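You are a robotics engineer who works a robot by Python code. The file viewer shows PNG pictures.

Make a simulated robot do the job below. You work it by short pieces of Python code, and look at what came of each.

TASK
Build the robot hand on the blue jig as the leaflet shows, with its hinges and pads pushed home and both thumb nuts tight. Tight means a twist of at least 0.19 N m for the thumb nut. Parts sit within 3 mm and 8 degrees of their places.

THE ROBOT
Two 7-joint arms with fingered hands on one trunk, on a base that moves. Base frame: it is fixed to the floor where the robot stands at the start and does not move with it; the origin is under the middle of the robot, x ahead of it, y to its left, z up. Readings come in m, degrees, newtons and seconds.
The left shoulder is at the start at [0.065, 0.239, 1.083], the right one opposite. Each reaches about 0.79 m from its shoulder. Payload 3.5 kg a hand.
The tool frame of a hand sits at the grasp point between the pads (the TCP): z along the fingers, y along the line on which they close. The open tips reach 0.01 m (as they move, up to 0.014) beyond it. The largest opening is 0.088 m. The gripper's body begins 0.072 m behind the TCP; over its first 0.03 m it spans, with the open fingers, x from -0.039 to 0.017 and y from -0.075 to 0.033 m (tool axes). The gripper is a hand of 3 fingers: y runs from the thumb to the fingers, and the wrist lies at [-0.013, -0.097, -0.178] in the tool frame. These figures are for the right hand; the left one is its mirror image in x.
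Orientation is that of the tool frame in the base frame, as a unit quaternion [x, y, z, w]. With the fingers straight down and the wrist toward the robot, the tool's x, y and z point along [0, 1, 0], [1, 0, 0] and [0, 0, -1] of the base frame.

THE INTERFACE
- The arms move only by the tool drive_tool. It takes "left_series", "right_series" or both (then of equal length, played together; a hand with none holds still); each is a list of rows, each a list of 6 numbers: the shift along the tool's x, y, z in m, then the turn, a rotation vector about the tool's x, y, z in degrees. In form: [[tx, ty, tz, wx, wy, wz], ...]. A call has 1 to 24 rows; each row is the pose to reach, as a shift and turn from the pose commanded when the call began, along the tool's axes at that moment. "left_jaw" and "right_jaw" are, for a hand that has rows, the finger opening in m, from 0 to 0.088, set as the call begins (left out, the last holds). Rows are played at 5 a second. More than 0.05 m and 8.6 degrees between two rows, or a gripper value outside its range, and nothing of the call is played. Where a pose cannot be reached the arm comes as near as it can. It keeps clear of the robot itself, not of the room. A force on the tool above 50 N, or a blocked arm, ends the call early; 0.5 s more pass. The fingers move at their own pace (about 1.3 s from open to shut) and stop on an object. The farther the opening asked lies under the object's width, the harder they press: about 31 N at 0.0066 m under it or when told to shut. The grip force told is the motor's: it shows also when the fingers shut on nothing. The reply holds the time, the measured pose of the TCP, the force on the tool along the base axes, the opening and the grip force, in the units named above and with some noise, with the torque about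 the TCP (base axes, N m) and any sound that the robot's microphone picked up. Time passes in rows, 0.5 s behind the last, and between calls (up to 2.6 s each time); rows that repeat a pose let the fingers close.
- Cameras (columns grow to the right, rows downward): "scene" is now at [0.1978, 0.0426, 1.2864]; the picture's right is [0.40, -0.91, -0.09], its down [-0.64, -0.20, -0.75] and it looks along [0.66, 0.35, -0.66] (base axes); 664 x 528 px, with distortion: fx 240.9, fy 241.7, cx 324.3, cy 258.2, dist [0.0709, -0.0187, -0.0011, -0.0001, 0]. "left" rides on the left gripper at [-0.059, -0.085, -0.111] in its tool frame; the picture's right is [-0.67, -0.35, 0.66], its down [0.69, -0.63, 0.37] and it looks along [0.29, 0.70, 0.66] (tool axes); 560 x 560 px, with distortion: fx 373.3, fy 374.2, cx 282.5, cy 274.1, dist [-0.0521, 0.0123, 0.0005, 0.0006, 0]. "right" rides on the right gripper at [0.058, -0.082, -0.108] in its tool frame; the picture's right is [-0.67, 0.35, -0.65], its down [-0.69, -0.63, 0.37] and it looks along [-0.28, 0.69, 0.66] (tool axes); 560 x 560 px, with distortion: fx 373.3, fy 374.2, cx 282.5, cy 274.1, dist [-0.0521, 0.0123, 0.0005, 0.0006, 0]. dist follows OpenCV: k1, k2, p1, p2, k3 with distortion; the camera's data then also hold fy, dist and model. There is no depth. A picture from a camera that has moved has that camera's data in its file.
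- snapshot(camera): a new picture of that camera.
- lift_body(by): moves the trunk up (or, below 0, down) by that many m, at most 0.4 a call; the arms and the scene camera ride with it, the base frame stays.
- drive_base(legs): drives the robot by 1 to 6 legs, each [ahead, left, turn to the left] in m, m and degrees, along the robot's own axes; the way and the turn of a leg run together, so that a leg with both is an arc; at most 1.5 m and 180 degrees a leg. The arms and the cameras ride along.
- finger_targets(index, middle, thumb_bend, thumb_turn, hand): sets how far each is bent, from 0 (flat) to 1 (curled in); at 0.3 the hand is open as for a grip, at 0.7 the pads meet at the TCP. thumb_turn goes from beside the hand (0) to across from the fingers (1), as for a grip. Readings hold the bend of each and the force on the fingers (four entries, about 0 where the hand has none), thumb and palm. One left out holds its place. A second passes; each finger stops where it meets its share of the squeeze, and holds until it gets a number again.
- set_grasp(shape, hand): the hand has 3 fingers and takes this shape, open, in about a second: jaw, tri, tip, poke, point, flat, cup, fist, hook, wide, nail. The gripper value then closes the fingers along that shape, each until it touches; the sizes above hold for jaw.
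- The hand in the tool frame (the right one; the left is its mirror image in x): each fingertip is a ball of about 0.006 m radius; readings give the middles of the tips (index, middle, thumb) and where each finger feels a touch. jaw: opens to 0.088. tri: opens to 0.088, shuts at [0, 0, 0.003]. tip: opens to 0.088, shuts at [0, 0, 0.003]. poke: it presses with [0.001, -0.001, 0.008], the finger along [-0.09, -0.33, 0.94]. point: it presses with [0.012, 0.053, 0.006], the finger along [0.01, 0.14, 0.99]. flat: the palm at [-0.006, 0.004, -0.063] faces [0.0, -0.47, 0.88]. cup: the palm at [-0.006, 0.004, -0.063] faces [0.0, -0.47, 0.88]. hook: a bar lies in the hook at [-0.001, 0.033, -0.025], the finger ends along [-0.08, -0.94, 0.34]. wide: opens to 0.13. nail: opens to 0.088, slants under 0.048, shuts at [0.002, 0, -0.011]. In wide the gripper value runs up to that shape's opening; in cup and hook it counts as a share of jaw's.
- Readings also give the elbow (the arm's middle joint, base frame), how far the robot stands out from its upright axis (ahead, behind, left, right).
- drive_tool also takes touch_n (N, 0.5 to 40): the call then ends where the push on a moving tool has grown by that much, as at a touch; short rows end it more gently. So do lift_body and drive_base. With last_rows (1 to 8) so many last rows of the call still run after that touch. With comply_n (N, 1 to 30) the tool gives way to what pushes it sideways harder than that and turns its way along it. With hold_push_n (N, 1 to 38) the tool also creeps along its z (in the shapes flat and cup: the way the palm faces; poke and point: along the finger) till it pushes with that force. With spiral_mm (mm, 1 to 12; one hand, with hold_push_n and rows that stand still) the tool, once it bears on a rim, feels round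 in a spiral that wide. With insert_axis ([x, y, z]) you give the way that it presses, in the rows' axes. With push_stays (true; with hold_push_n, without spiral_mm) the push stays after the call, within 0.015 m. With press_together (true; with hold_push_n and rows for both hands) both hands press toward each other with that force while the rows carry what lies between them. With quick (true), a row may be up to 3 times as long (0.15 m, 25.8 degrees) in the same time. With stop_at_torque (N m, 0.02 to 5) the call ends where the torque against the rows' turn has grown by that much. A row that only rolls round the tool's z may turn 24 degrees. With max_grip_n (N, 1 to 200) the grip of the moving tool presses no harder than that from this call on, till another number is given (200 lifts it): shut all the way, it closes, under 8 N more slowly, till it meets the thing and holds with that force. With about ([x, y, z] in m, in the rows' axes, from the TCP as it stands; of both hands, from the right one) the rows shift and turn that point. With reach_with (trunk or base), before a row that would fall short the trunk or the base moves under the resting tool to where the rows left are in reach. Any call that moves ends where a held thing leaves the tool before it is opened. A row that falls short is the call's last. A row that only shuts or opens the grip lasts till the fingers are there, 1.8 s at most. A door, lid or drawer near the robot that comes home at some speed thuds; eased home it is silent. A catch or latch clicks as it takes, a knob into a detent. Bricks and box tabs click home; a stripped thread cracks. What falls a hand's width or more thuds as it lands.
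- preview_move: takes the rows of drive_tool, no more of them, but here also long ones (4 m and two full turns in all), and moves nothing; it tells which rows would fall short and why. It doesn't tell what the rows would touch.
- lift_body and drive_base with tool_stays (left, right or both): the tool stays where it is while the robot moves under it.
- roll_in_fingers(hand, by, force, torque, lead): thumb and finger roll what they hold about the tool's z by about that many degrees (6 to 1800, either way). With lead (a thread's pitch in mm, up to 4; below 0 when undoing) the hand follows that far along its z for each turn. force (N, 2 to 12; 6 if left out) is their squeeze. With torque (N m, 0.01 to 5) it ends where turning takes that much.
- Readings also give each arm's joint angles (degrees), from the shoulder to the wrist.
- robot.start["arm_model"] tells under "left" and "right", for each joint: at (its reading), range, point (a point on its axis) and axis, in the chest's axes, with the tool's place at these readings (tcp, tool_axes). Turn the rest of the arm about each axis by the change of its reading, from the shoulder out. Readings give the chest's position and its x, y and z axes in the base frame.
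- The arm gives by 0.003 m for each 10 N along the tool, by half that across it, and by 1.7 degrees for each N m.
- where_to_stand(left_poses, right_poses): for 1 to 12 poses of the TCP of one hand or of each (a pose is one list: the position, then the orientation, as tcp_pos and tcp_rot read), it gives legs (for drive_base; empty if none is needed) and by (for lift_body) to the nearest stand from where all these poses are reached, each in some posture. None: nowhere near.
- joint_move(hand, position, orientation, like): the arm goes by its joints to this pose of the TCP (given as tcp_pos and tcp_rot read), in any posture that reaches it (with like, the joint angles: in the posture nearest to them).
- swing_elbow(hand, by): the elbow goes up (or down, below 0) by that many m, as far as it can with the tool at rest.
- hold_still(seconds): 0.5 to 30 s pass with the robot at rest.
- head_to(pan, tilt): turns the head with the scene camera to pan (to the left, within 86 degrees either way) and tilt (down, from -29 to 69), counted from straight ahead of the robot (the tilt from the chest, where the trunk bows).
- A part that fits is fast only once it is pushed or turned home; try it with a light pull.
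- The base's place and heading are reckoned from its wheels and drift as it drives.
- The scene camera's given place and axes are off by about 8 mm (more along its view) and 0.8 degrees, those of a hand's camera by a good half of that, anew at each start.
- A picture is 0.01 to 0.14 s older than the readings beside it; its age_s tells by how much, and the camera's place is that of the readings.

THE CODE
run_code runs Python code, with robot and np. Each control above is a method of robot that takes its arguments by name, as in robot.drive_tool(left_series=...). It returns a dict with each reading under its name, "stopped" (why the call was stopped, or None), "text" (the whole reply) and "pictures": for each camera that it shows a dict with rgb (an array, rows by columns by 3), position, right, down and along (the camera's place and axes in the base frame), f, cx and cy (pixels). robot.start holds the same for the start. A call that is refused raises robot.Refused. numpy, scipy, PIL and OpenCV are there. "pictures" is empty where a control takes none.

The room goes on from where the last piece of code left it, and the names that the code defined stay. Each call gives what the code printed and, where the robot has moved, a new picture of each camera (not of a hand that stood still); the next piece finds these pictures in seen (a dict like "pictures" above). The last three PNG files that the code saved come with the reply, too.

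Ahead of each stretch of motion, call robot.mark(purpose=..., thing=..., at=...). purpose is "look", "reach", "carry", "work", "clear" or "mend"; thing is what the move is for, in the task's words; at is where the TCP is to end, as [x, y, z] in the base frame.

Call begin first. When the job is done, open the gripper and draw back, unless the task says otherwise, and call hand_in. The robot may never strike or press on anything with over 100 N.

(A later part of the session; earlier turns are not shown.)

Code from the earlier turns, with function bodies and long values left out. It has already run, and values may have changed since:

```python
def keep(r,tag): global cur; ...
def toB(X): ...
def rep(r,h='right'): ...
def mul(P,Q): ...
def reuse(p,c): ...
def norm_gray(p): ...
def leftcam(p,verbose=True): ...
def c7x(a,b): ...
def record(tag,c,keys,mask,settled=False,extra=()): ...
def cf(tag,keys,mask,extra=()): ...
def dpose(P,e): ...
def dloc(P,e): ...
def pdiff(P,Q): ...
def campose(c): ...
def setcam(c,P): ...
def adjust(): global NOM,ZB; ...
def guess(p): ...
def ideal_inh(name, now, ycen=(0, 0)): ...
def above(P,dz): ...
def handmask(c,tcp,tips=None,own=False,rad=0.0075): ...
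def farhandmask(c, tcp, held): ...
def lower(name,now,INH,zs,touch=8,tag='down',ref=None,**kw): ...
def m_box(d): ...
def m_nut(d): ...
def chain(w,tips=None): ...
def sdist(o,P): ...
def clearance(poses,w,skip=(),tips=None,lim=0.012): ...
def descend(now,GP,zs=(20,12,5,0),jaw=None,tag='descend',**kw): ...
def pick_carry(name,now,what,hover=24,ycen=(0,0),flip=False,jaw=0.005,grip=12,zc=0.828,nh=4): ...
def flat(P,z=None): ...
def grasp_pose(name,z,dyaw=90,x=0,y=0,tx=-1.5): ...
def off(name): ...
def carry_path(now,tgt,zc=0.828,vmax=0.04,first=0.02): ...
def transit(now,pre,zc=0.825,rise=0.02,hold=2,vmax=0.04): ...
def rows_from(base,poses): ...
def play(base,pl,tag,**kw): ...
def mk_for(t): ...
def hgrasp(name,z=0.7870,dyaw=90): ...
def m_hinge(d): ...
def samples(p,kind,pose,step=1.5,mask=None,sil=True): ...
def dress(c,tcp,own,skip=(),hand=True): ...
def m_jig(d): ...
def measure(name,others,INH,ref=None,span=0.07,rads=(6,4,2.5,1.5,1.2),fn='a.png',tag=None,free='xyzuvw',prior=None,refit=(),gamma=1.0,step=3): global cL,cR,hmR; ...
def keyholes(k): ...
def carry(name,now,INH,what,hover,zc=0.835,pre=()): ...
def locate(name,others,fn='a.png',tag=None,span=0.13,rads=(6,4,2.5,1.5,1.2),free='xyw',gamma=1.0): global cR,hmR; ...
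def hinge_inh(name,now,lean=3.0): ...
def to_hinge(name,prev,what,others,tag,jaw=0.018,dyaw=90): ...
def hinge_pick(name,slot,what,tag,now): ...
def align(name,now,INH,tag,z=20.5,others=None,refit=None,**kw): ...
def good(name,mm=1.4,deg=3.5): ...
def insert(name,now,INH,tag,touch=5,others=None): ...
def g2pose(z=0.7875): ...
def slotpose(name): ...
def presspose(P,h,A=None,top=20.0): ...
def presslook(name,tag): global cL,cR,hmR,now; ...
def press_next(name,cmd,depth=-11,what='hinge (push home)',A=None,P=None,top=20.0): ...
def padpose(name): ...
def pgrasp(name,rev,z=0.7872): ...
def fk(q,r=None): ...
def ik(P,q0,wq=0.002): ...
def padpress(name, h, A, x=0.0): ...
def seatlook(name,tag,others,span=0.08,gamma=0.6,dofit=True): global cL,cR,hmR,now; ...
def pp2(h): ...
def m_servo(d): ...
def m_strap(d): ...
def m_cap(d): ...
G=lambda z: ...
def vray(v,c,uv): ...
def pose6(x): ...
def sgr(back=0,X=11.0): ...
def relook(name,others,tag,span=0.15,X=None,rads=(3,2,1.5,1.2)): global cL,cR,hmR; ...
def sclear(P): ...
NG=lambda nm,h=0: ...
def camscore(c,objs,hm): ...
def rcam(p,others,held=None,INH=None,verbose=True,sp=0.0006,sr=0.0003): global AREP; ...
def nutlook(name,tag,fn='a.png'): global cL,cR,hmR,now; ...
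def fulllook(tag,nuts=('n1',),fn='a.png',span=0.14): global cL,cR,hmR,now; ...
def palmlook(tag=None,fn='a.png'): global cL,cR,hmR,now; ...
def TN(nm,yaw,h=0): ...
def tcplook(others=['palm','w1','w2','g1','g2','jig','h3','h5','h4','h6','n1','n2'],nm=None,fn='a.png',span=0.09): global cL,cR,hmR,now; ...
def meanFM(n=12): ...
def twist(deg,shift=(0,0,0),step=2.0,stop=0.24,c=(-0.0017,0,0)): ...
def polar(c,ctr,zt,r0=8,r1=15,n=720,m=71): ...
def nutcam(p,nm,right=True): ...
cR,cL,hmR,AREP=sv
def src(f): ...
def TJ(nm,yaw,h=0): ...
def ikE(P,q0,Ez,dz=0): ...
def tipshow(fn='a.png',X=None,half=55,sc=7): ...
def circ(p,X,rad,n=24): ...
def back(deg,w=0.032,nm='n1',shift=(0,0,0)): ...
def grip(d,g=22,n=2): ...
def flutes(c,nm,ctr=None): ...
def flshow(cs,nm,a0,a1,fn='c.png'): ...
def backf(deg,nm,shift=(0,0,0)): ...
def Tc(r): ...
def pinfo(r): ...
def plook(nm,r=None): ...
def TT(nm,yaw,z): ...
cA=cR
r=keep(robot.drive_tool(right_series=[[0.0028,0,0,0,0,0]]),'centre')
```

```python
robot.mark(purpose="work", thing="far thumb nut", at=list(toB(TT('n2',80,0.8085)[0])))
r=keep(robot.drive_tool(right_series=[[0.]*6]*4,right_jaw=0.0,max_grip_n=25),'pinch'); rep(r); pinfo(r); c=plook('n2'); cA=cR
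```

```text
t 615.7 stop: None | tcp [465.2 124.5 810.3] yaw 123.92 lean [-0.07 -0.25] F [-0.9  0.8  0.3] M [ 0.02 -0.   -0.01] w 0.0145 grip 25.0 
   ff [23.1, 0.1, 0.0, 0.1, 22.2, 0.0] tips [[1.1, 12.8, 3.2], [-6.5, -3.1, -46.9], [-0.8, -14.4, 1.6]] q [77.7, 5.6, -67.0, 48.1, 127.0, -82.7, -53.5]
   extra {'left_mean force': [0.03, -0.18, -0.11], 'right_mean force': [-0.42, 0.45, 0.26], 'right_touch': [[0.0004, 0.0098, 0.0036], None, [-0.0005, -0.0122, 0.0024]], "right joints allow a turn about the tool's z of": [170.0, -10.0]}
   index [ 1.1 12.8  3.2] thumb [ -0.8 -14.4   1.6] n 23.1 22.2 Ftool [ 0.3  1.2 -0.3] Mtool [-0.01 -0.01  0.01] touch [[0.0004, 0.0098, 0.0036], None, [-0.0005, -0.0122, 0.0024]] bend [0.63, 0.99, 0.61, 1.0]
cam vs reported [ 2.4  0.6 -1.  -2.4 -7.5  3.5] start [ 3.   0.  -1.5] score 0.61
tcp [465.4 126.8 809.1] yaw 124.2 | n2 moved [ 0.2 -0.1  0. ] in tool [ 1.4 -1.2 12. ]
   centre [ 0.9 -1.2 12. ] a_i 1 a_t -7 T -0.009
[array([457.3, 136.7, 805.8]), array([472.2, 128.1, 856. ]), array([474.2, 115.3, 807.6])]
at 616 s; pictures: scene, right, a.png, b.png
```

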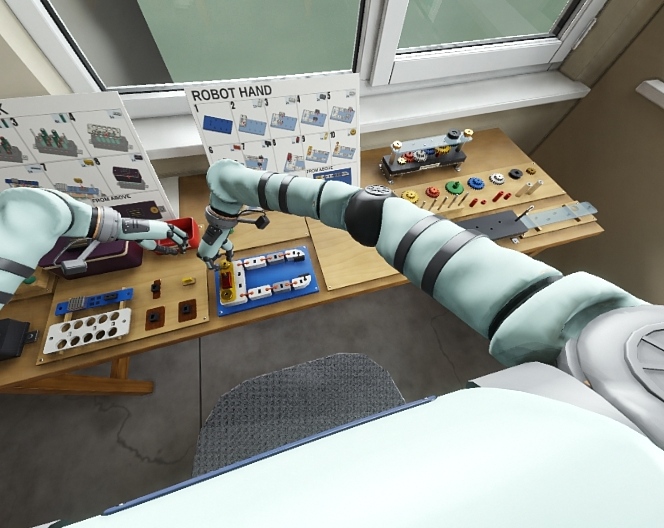

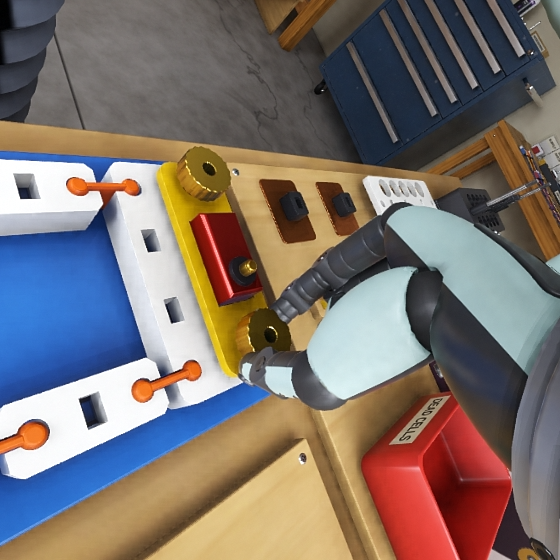

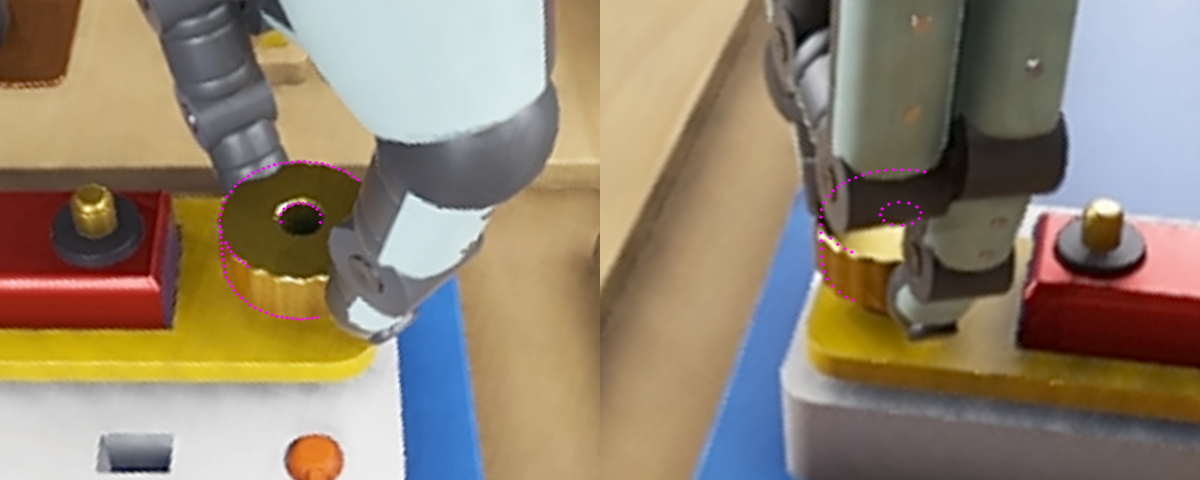

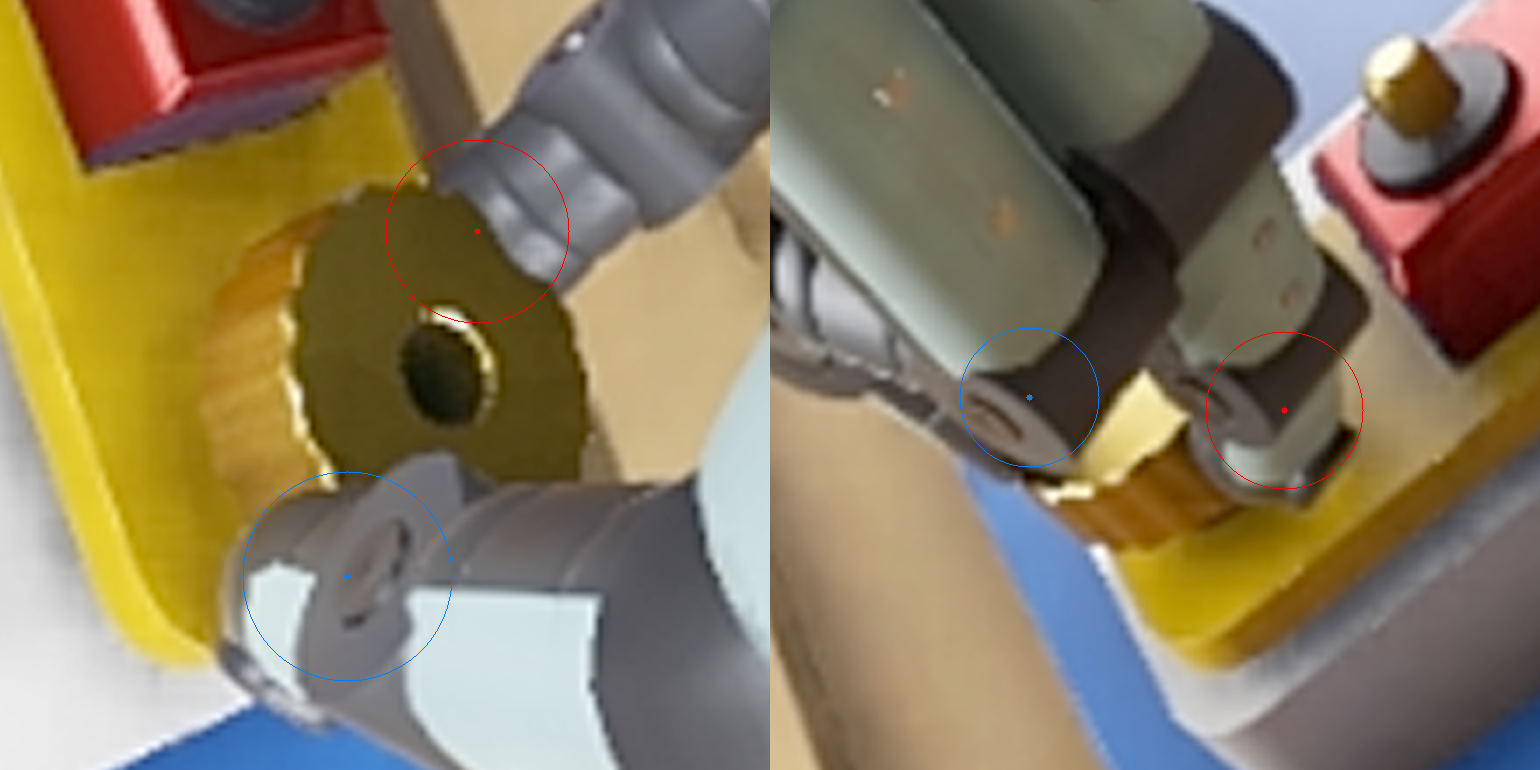

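```python
r=keep(robot.drive_tool(right_series=[[-0.0035,-0.0003,0.0003,0,0,0]]),'shift'); rep(r); pinfo(r)
r=keep(robot.finger_targets(thumb_turn=0.965,hand='right'),'thumb on'); rep(r); pinfo(r); c=plook('n2'); flshow([cA,cR],'n2',150,270)
```

```text
t 616.2 stop: None | tcp [465.4 125.1 808.1] yaw 124.29 lean [ 0.02 -0.11] F [-4.2 -3.4  1.2] M [0.04 0.08 0.07] w 0.0146 grip 24.5 
   ff [25.6, 0.1, 0.0, 0.1, 24.3, 0.1] tips [[1.1, 12.8, 3.2], [-7.3, -2.4, -49.0], [0.8, -14.9, 2.1]] q [77.9, 4.7, -66.7, 46.2, 127.4, -83.3, -54.4]
   extra {'right_touch': [[0.0011, 0.0115, 0.0037], None, [0.0005, -0.0122, 0.0015]], "right joints allow a turn about the tool's z of": [170.0, -10.0]}
   index [ 1.1 12.8  3.2] thumb [  0.8 -14.9   2.1] n 25.6 24.3 Ftool [ 5.4 -0.5 -1.2] Mtool [-0.08  0.05 -0.07] touch [[0.0011, 0.0115, 0.0037], None, [0.0005, -0.0122, 0.0015]] bend [0.63, 1.0, 0.61, 1.0]
t 617.2 stop: None | tcp [470.2 128.  809.6] yaw 124.13 lean [ 0.13 -0.09] F [12.5  7.3  1.4] M [0.07 0.01 0.14] w 0.011 grip 22.4 
   ff [23.4, 0.0, 0.0, 0.0, 21.8, 0.0] tips [[-0.1, 10.9, 3.3], [-7.3, -2.4, -49.0], [7.9, -14.1, 2.3]] q [78.2, 4.5, -66.5, 45.6, 127.3, -83.3, -54.8]
   extra {'left_mean force': [-0.13, 0.2, -0.08], 'right_mean force': [3.93, 4.55, 1.88], 'right_touch': [[0.0017, 0.0085, 0.0031], None, [0.0089, -0.0092, 0.0023]]}
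   index [-0.1 10.9  3.3] thumb [  7.9 -14.1   2.3] n 23.4 21.8 Ftool [-14.4  -1.   -1.4] Mtool [-0.07 -0.03 -0.14] touch [[0.0017, 0.0085, 0.0031], None, [0.0089, -0.0092, 0.0023]] bend [0.65, 1.0, 0.62, 0.96]
cam vs reported [  0.5   2.3   0.8 -11.7  -8.4  -6.4] start [ 2.   1.  -1.5] score 0.57
tcp [472.6 129.5 808.6] yaw 123.8 | n2 moved [-0.1  0.   0. ] in tool [ 9.1  0.9 11.5]
   centre [ 8.6  0.9 11.5] a_i -41 a_t -3 T 0.145
[array([466.7, 138.6, 805.1]), array([479.4, 132.1, 857.7]), array([473.9, 113.4, 806.5])]
at 617 s; pictures: scene, right, a.png, b.png, c.png
```

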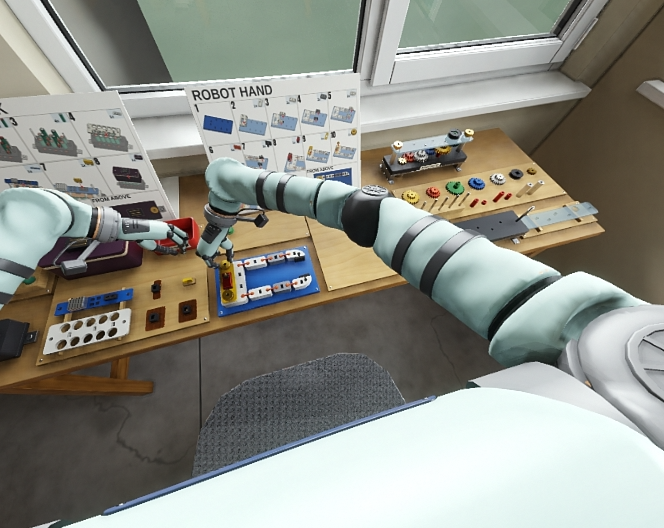

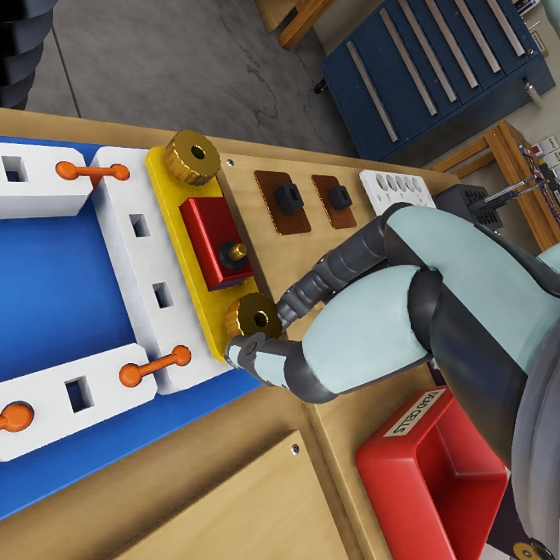

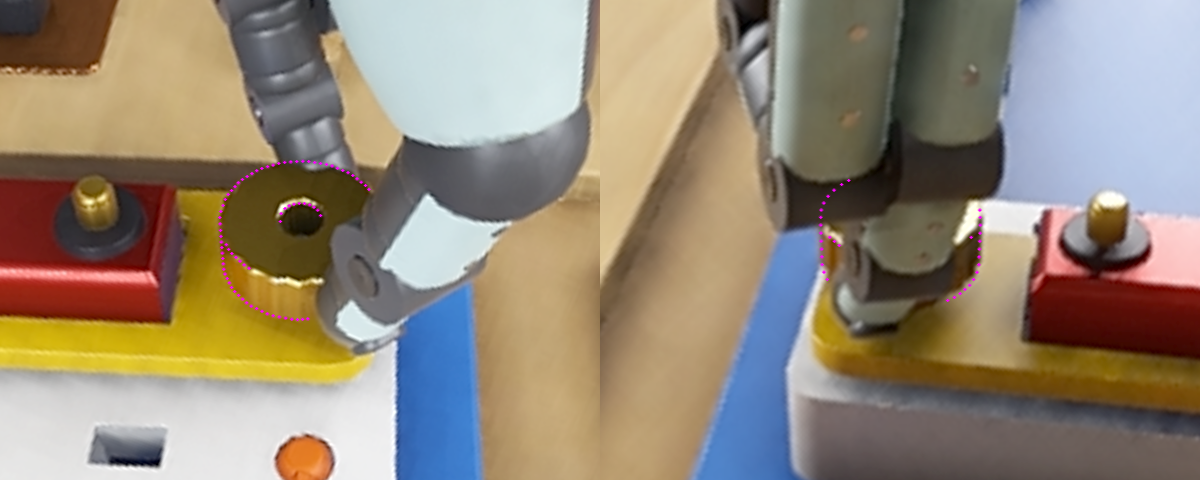

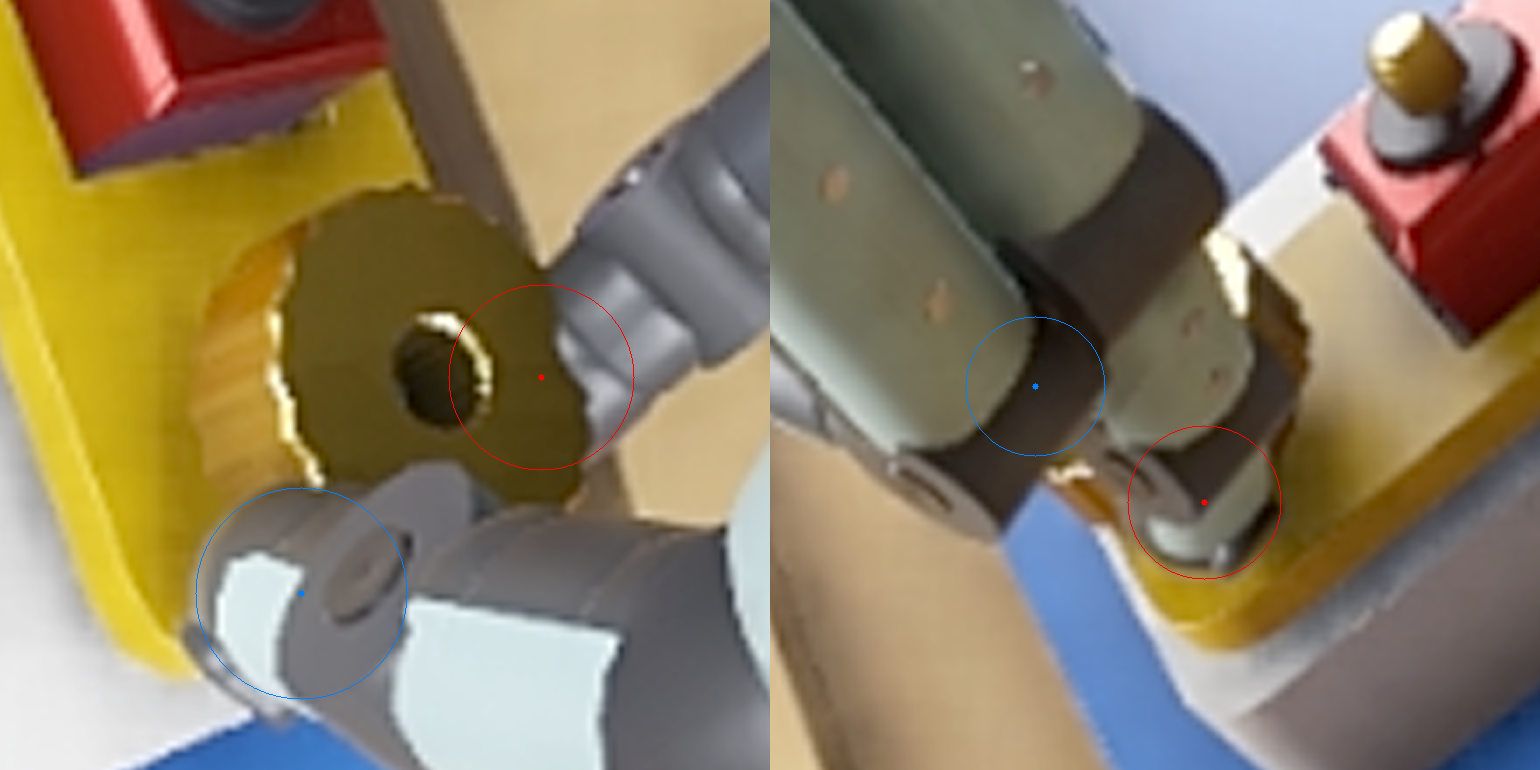

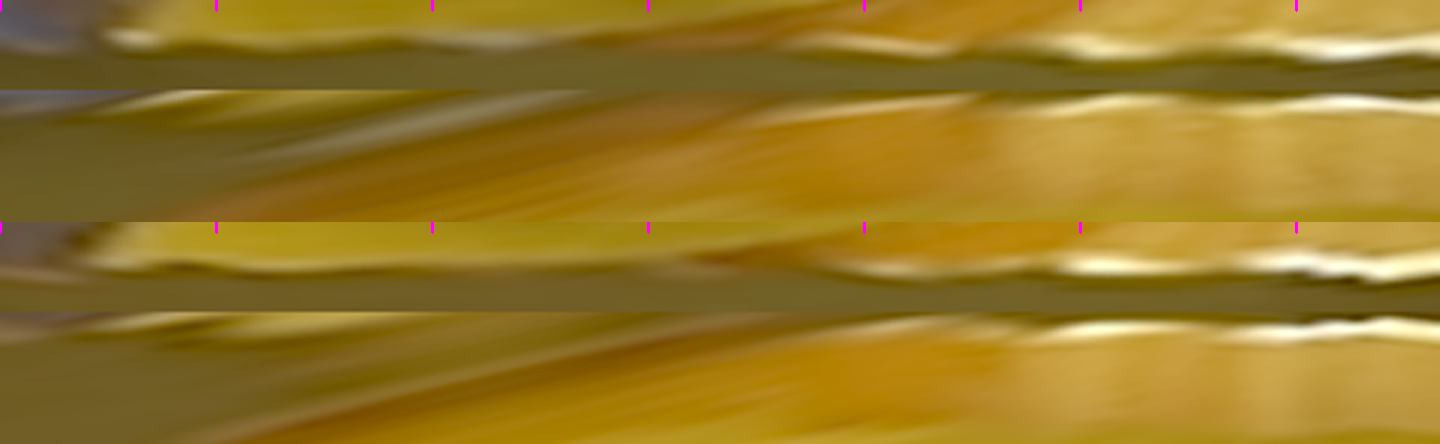

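```python
robot.mark(purpose="mend", thing="far thumb nut", at=list(toB(TT('n2',124,0.8085)[0])))
r=keep(robot.drive_tool(right_series=[[0.]*6,[0.0036,0.0,-0.0003,0,0,0]],right_jaw=0.032),'open'); rep(r); pinfo(r); c=plook('n2'); flshow([cA,cR],'n2',180,300)
```

```text
t 618.8 stop: None | tcp [464.7 124.6 810.4] yaw 124.03 lean [ 0.02 -0.11] F [ 0.2 -0.8 -0.6] M [0.02 0.04 0.  ] w 0.0329 grip 0.2 
   ff [0.0, 0.0, 0.0, 0.0, 0.1, 0.0] tips [[0.3, 23.2, 3.2], [-8.4, -3.7, -40.1], [1.6, -22.9, 2.8]] q [77.5, 5.7, -67.0, 48.4, 126.7, -82.6, -53.4]
   extra {"right joints allow a turn about the tool's z of": [170.0, -10.0]}
   index [ 0.3 23.2  3.2] thumb [  1.6 -22.9   2.8] n 0.0 0.1 Ftool [ 0.2 -0.8  0.6] Mtool [-0.04  0.02 -0.  ] touch None bend [0.54, 0.94, 0.55, 1.0]
cam vs reported [ 0.   1.   0.3 -7.6 -7.  -5.4] start [ 1.   1.  -1.5] score 0.58
tcp [465.9 125.8 808. ] yaw 123.7 | n2 moved [-0.1 -0.1  0. ] in tool [ 1.5  0.1 10.9]
   centre [ 1.   0.1 10.9] a_i -2 a_t 1 T -0.001
[array([452.8, 144.9, 804.5]), array([474.6, 127.8, 848.2]), array([477.3, 105.9, 805.5])]
at 619 s; pictures: scene, right, a.png, b.png, c.png
```

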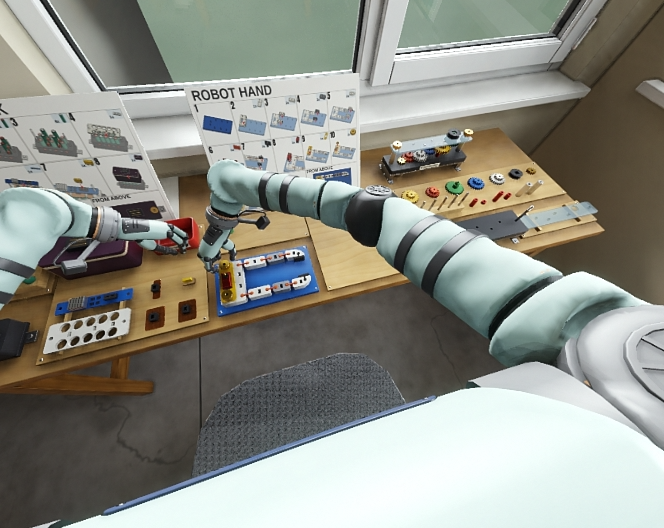

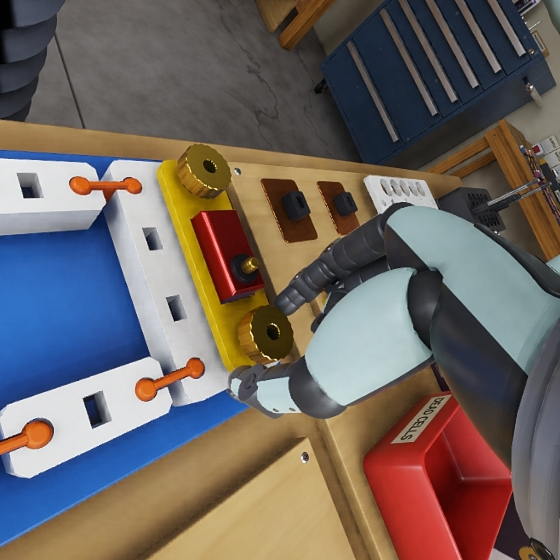

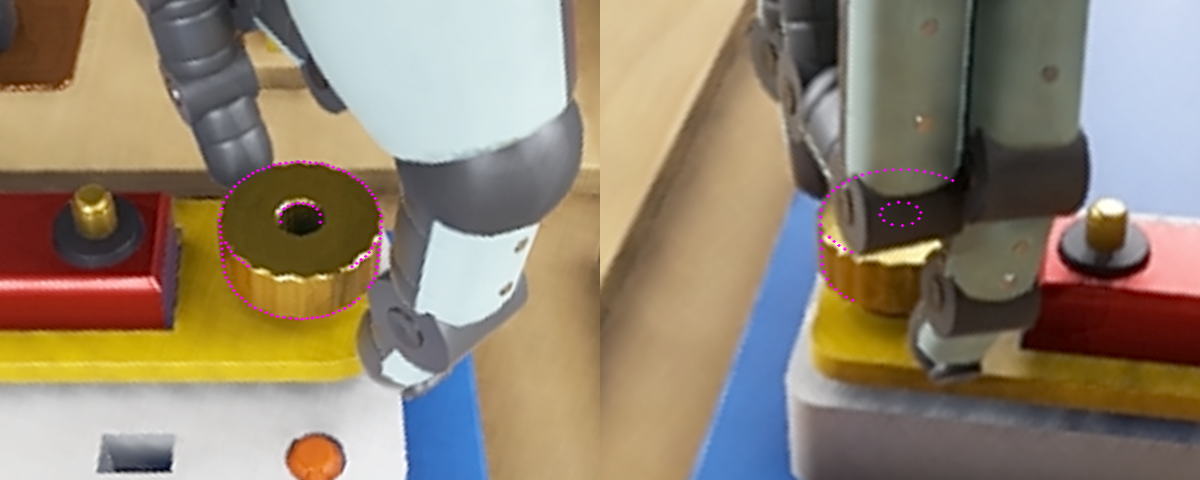

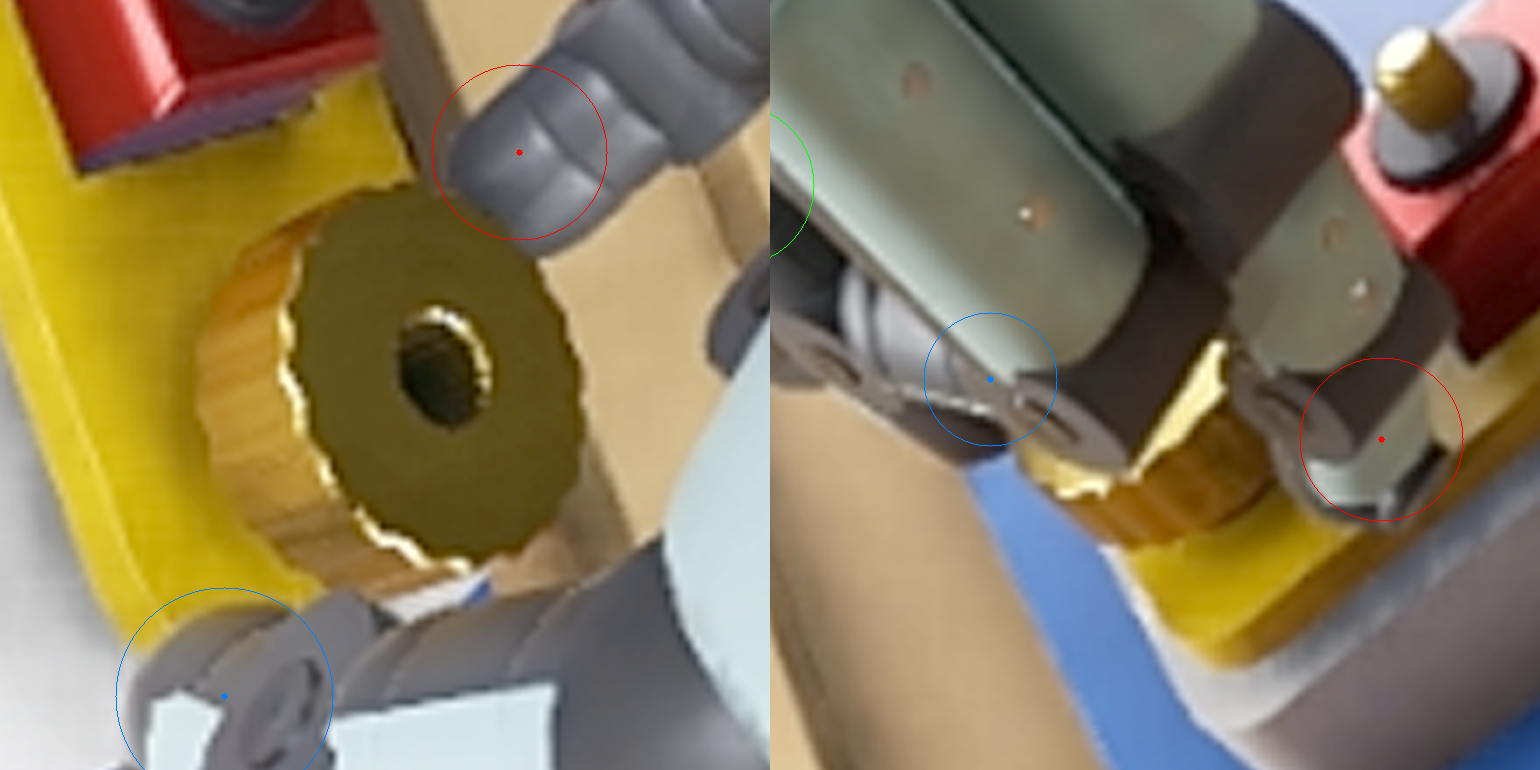

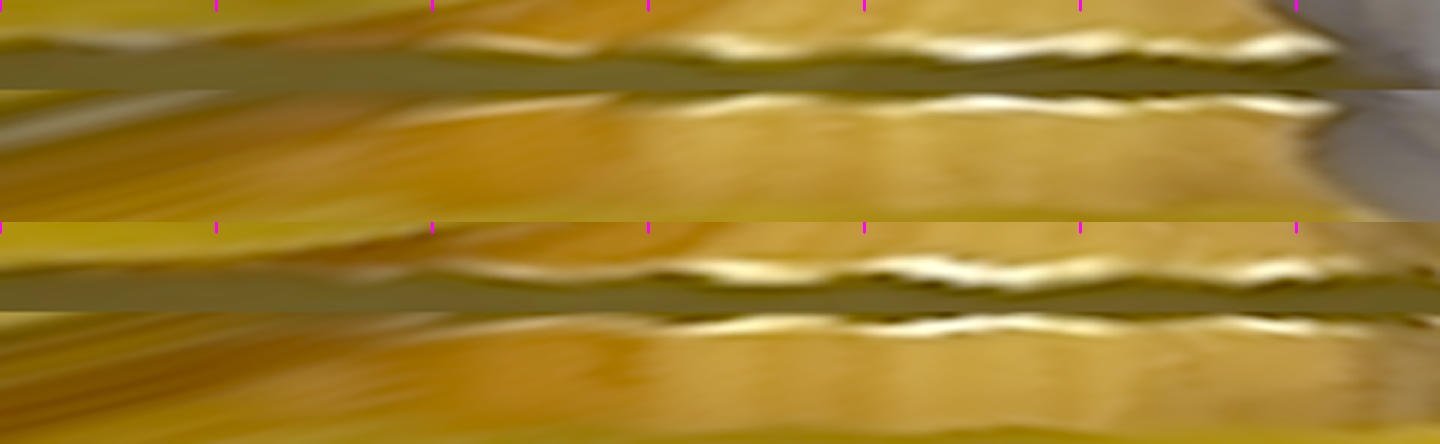

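```python
robot.mark(purpose="work", thing="far thumb nut", at=list(toB(TT('n2',100,0.8085)[0])))
r=keep(robot.drive_tool(right_series=[[0.]*6]*4,right_jaw=0.0,max_grip_n=26),'pinch'); rep(r); pinfo(r); c=plook('n2'); cA=cR
if r['right_finger forces'][0]>18 and abs(c[0]-0.8)<2:
    r=twist(15,step=3.75,stop=0.25,c=(c[0]*1e-3,c[1]*1e-3,0)); pinfo(r); c=plook('n2'); flshow([cA,cR],'n2',170,290)
```

```text
t 620.7 stop: None | tcp [464.7 124.7 810.5] yaw 124.03 lean [ 0.02 -0.11] F [ 0.6  2.2 -1.1] M [ 0.01  0.02 -0.02] w 0.0158 grip 26.5 
   ff [23.6, 0.1, 0.1, 0.0, 22.8, 0.0] tips [[0.9, 13.8, 3.4], [-7.0, -2.9, -46.9], [-1.3, -14.5, 1.8]] q [77.5, 5.8, -67.0, 48.5, 126.8, -82.6, -53.4]
   extra {'left_mean force': [0.03, -0.12, 0.14], 'right_mean force': [-0.19, 0.88, -0.04], 'right_touch': [[0.0013, 0.0105, 0.0028], None, [0.0001, -0.0106, 0.0021]], "right joints allow a turn about the tool's z of": [170.0, -10.0]}
   index [ 0.9 13.8  3.4] thumb [ -1.3 -14.5   1.8] n 23.6 22.8 Ftool [-1.8  1.5  1.1] Mtool [-0.02  0.01  0.02] touch [[0.0013, 0.0105, 0.0028], None, [0.0001, -0.0106, 0.0021]] bend [0.62, 0.99, 0.62, 1.0]
cam vs reported [ -0.5   0.9   0.7  -7.8 -11.7  -1.2] start [ 1.   0.  -1.5] score 0.60
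tcp [465.3 125.9 808.4] yaw 124.0 | n2 moved [ 0.  -0.1  0. ] in tool [ 1.  -0.3 11.3]
   centre [ 0.5 -0.3 11.3] a_i 2 a_t -7 T -0.020
[array([456.9, 136.8, 804.8]), array([472.2, 127.8, 855.4]), array([474.5, 114.6, 806.8])]
t 622.0 stop: None | tcp [467.3 125.5 811.1] yaw 109.05 lean [-0.11 -0.01] F [6.8 2.  0.4] M [-0.01 -0.02  0.01] w 0.015 grip 25.8 
   ff [21.5, 0.0, 0.0, 0.0, 22.8, 0.2] tips [[-0.1, 13.7, 3.0], [-6.8, -2.9, -49.8], [-0.6, -13.7, 2.2]] q [75.8, 11.5, -69.4, 60.2, 117.3, -69.2, -38.5]
   extra {'right_touch': [[0.0008, 0.0103, 0.003], None, [0.0006, -0.0089, 0.0016]], "right joints allow a turn about the tool's z of": [150.0, -30.0]}
   index [-0.1 13.7  3. ] thumb [ -0.6 -13.7   2.2] n 21.5 22.8 Ftool [-7.1 -0.3 -0.4] Mtool [ 0.02 -0.01 -0.01] touch [[0.0008, 0.0103, 0.003], None, [0.0006, -0.0089, 0.0016]] bend [0.64, 1.0, 0.62, 1.0]
cam vs reported [  3.6   1.4  -0.6 -14.6   9.7  -6.9] start [ 2.  -1.   0.5] score 0.53
tcp [469.8 127.8 807.2] yaw 108.7 | n2 moved [-0.2 -0.   0. ] in tool [ 5.6 -0.9 10.2]
   centre [ 5.1 -0.9 10.2] a_i -20 a_t -24 T 0.002
[array([465.5, 140.8, 804.1]), array([477.6, 128. , 857. ]), array([474.7, 115. , 805.2])]
at 622 s; pictures: scene, right, a.png, b.png, c.png
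```

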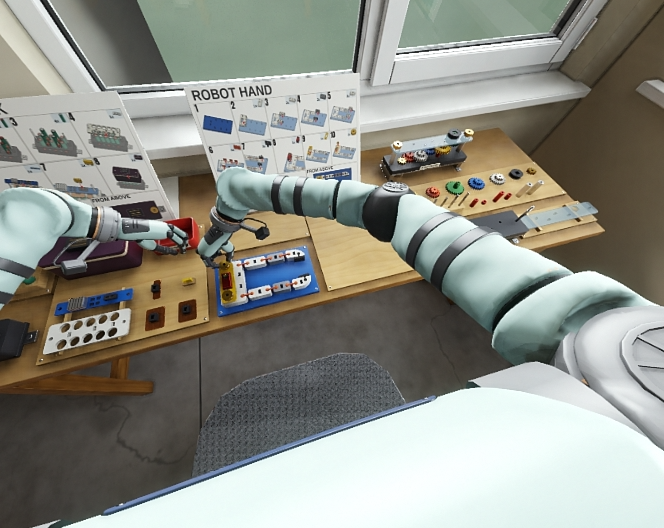

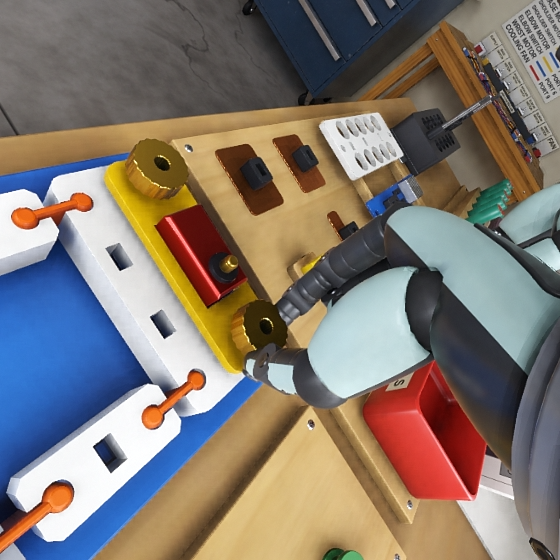

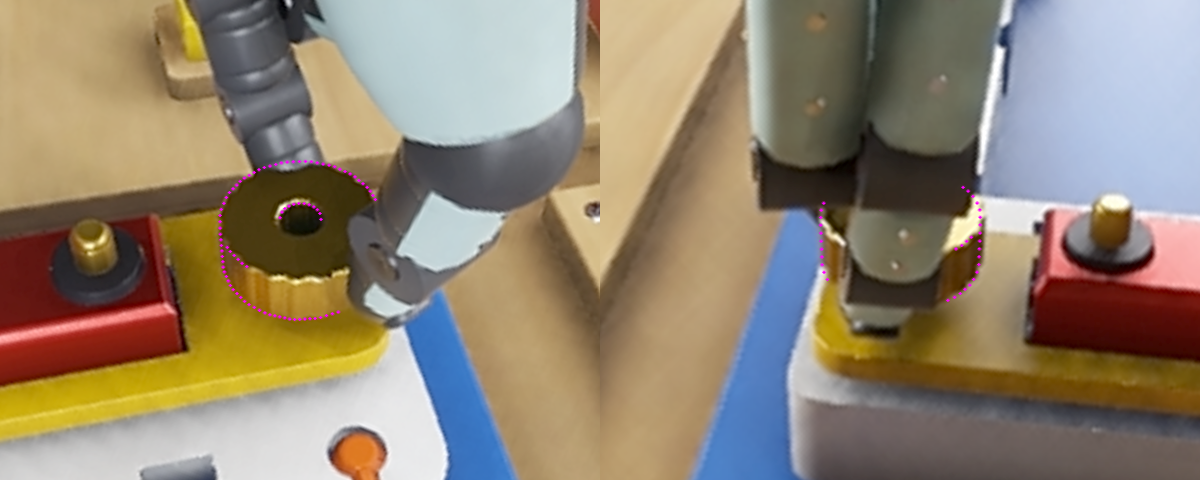

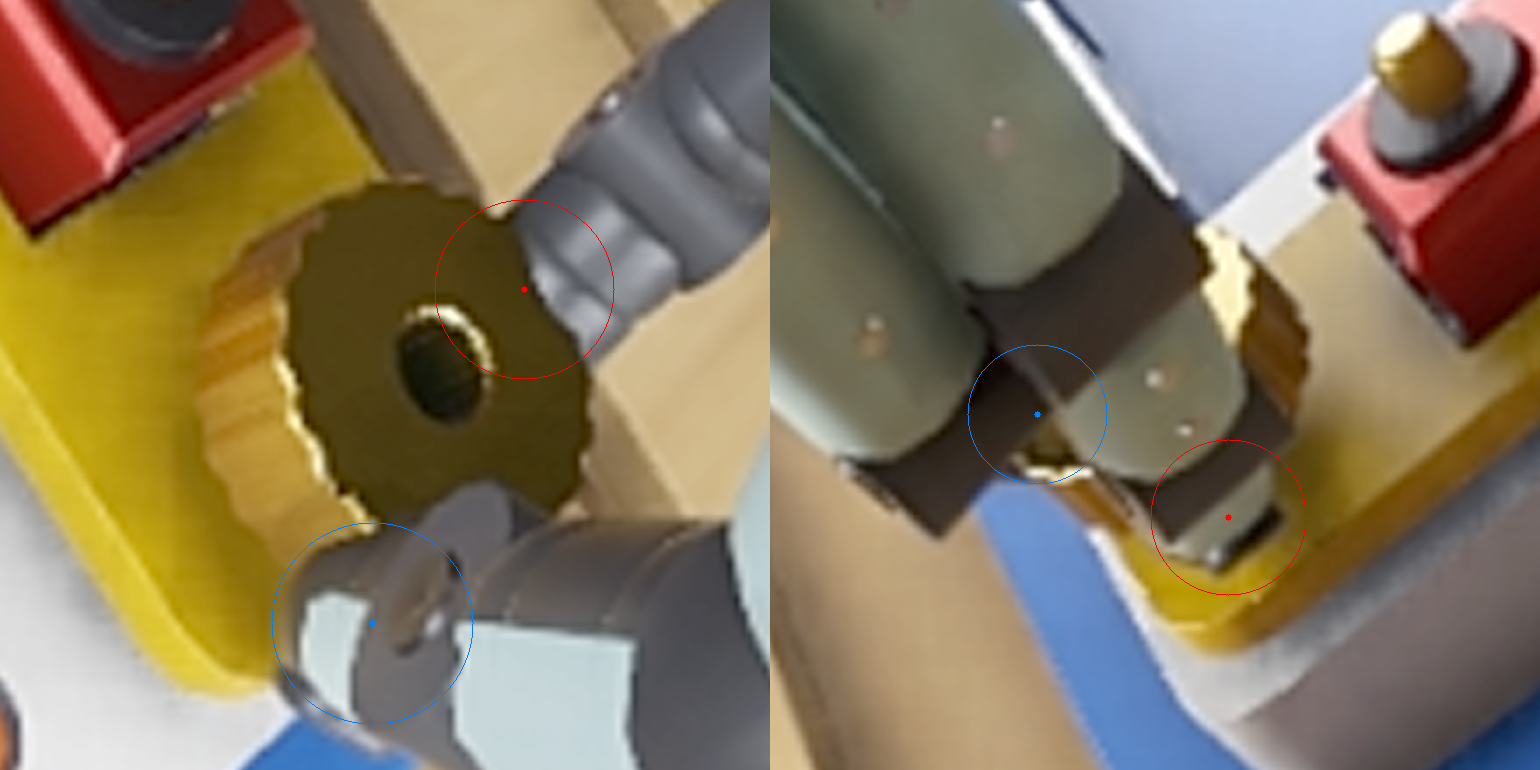

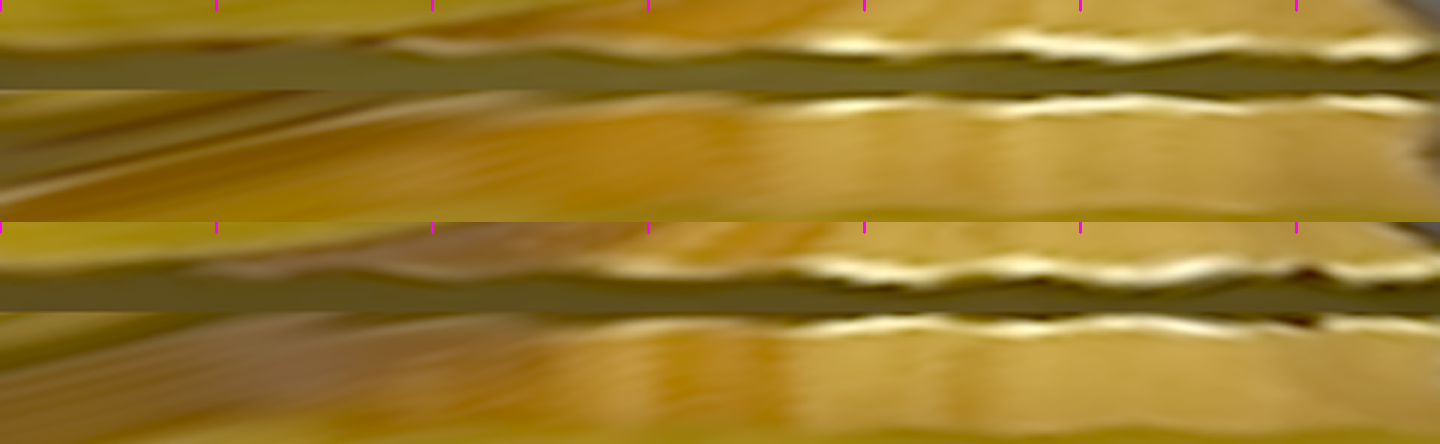

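```python
robot.mark(purpose="mend", thing="far thumb nut", at=list(toB(TT('n2',109,0.8085)[0])))
r=keep(robot.drive_tool(right_series=[[0.]*6,[0.0020,-0.0003,-0.0003,0,0,0]],right_jaw=0.032),'open'); rep(r); pinfo(r); c=plook('n2'); flshow([cA,cR],'n2',170,290)
```

```text
t 624.1 stop: None | tcp [463.6 123.7 811.1] yaw 109.16 lean [0. 0.] F [0.6 0.1 0.5] M [0.   0.02 0.01] w 0.0352 grip 0.0 
   ff [0.1, 0.0, 0.0, 0.1, 0.0, 0.0] tips [[-0.9, 22.5, 2.7], [-7.3, -3.4, -40.3], [0.1, -23.9, 2.4]] q [75.5, 12.0, -69.6, 61.5, 117.0, -69.0, -37.9]
   extra {"right joints allow a turn about the tool's z of": [150.0, -30.0]}
   index [-0.9 22.5  2.7] thumb [  0.1 -23.9   2.4] n 0.1 0.0 Ftool [-0.6 -0.2 -0.5] Mtool [-0.01  0.02 -0.01] touch None bend [0.55, 0.93, 0.52, 1.0]
cam vs reported [ 2.5  1.5 -1.3 -6.5  0.3 -6.7] start [ 3.   0.  -1.5] score 0.55
tcp [464.9 125.8 808.2] yaw 108.9 | n2 moved [-0.2 -0.2  0. ] in tool [ 0.6 -0.6 11.1]
   centre [ 0.1 -0.6 11.1] a_i -2 a_t 0 T 0.010
[array([458.4, 147.3, 805.3]), array([472.9, 125.3, 848.5]), array([472.5, 103.1, 806. ])]
at 624 s; pictures: scene, right, a.png, b.png, c.png
```

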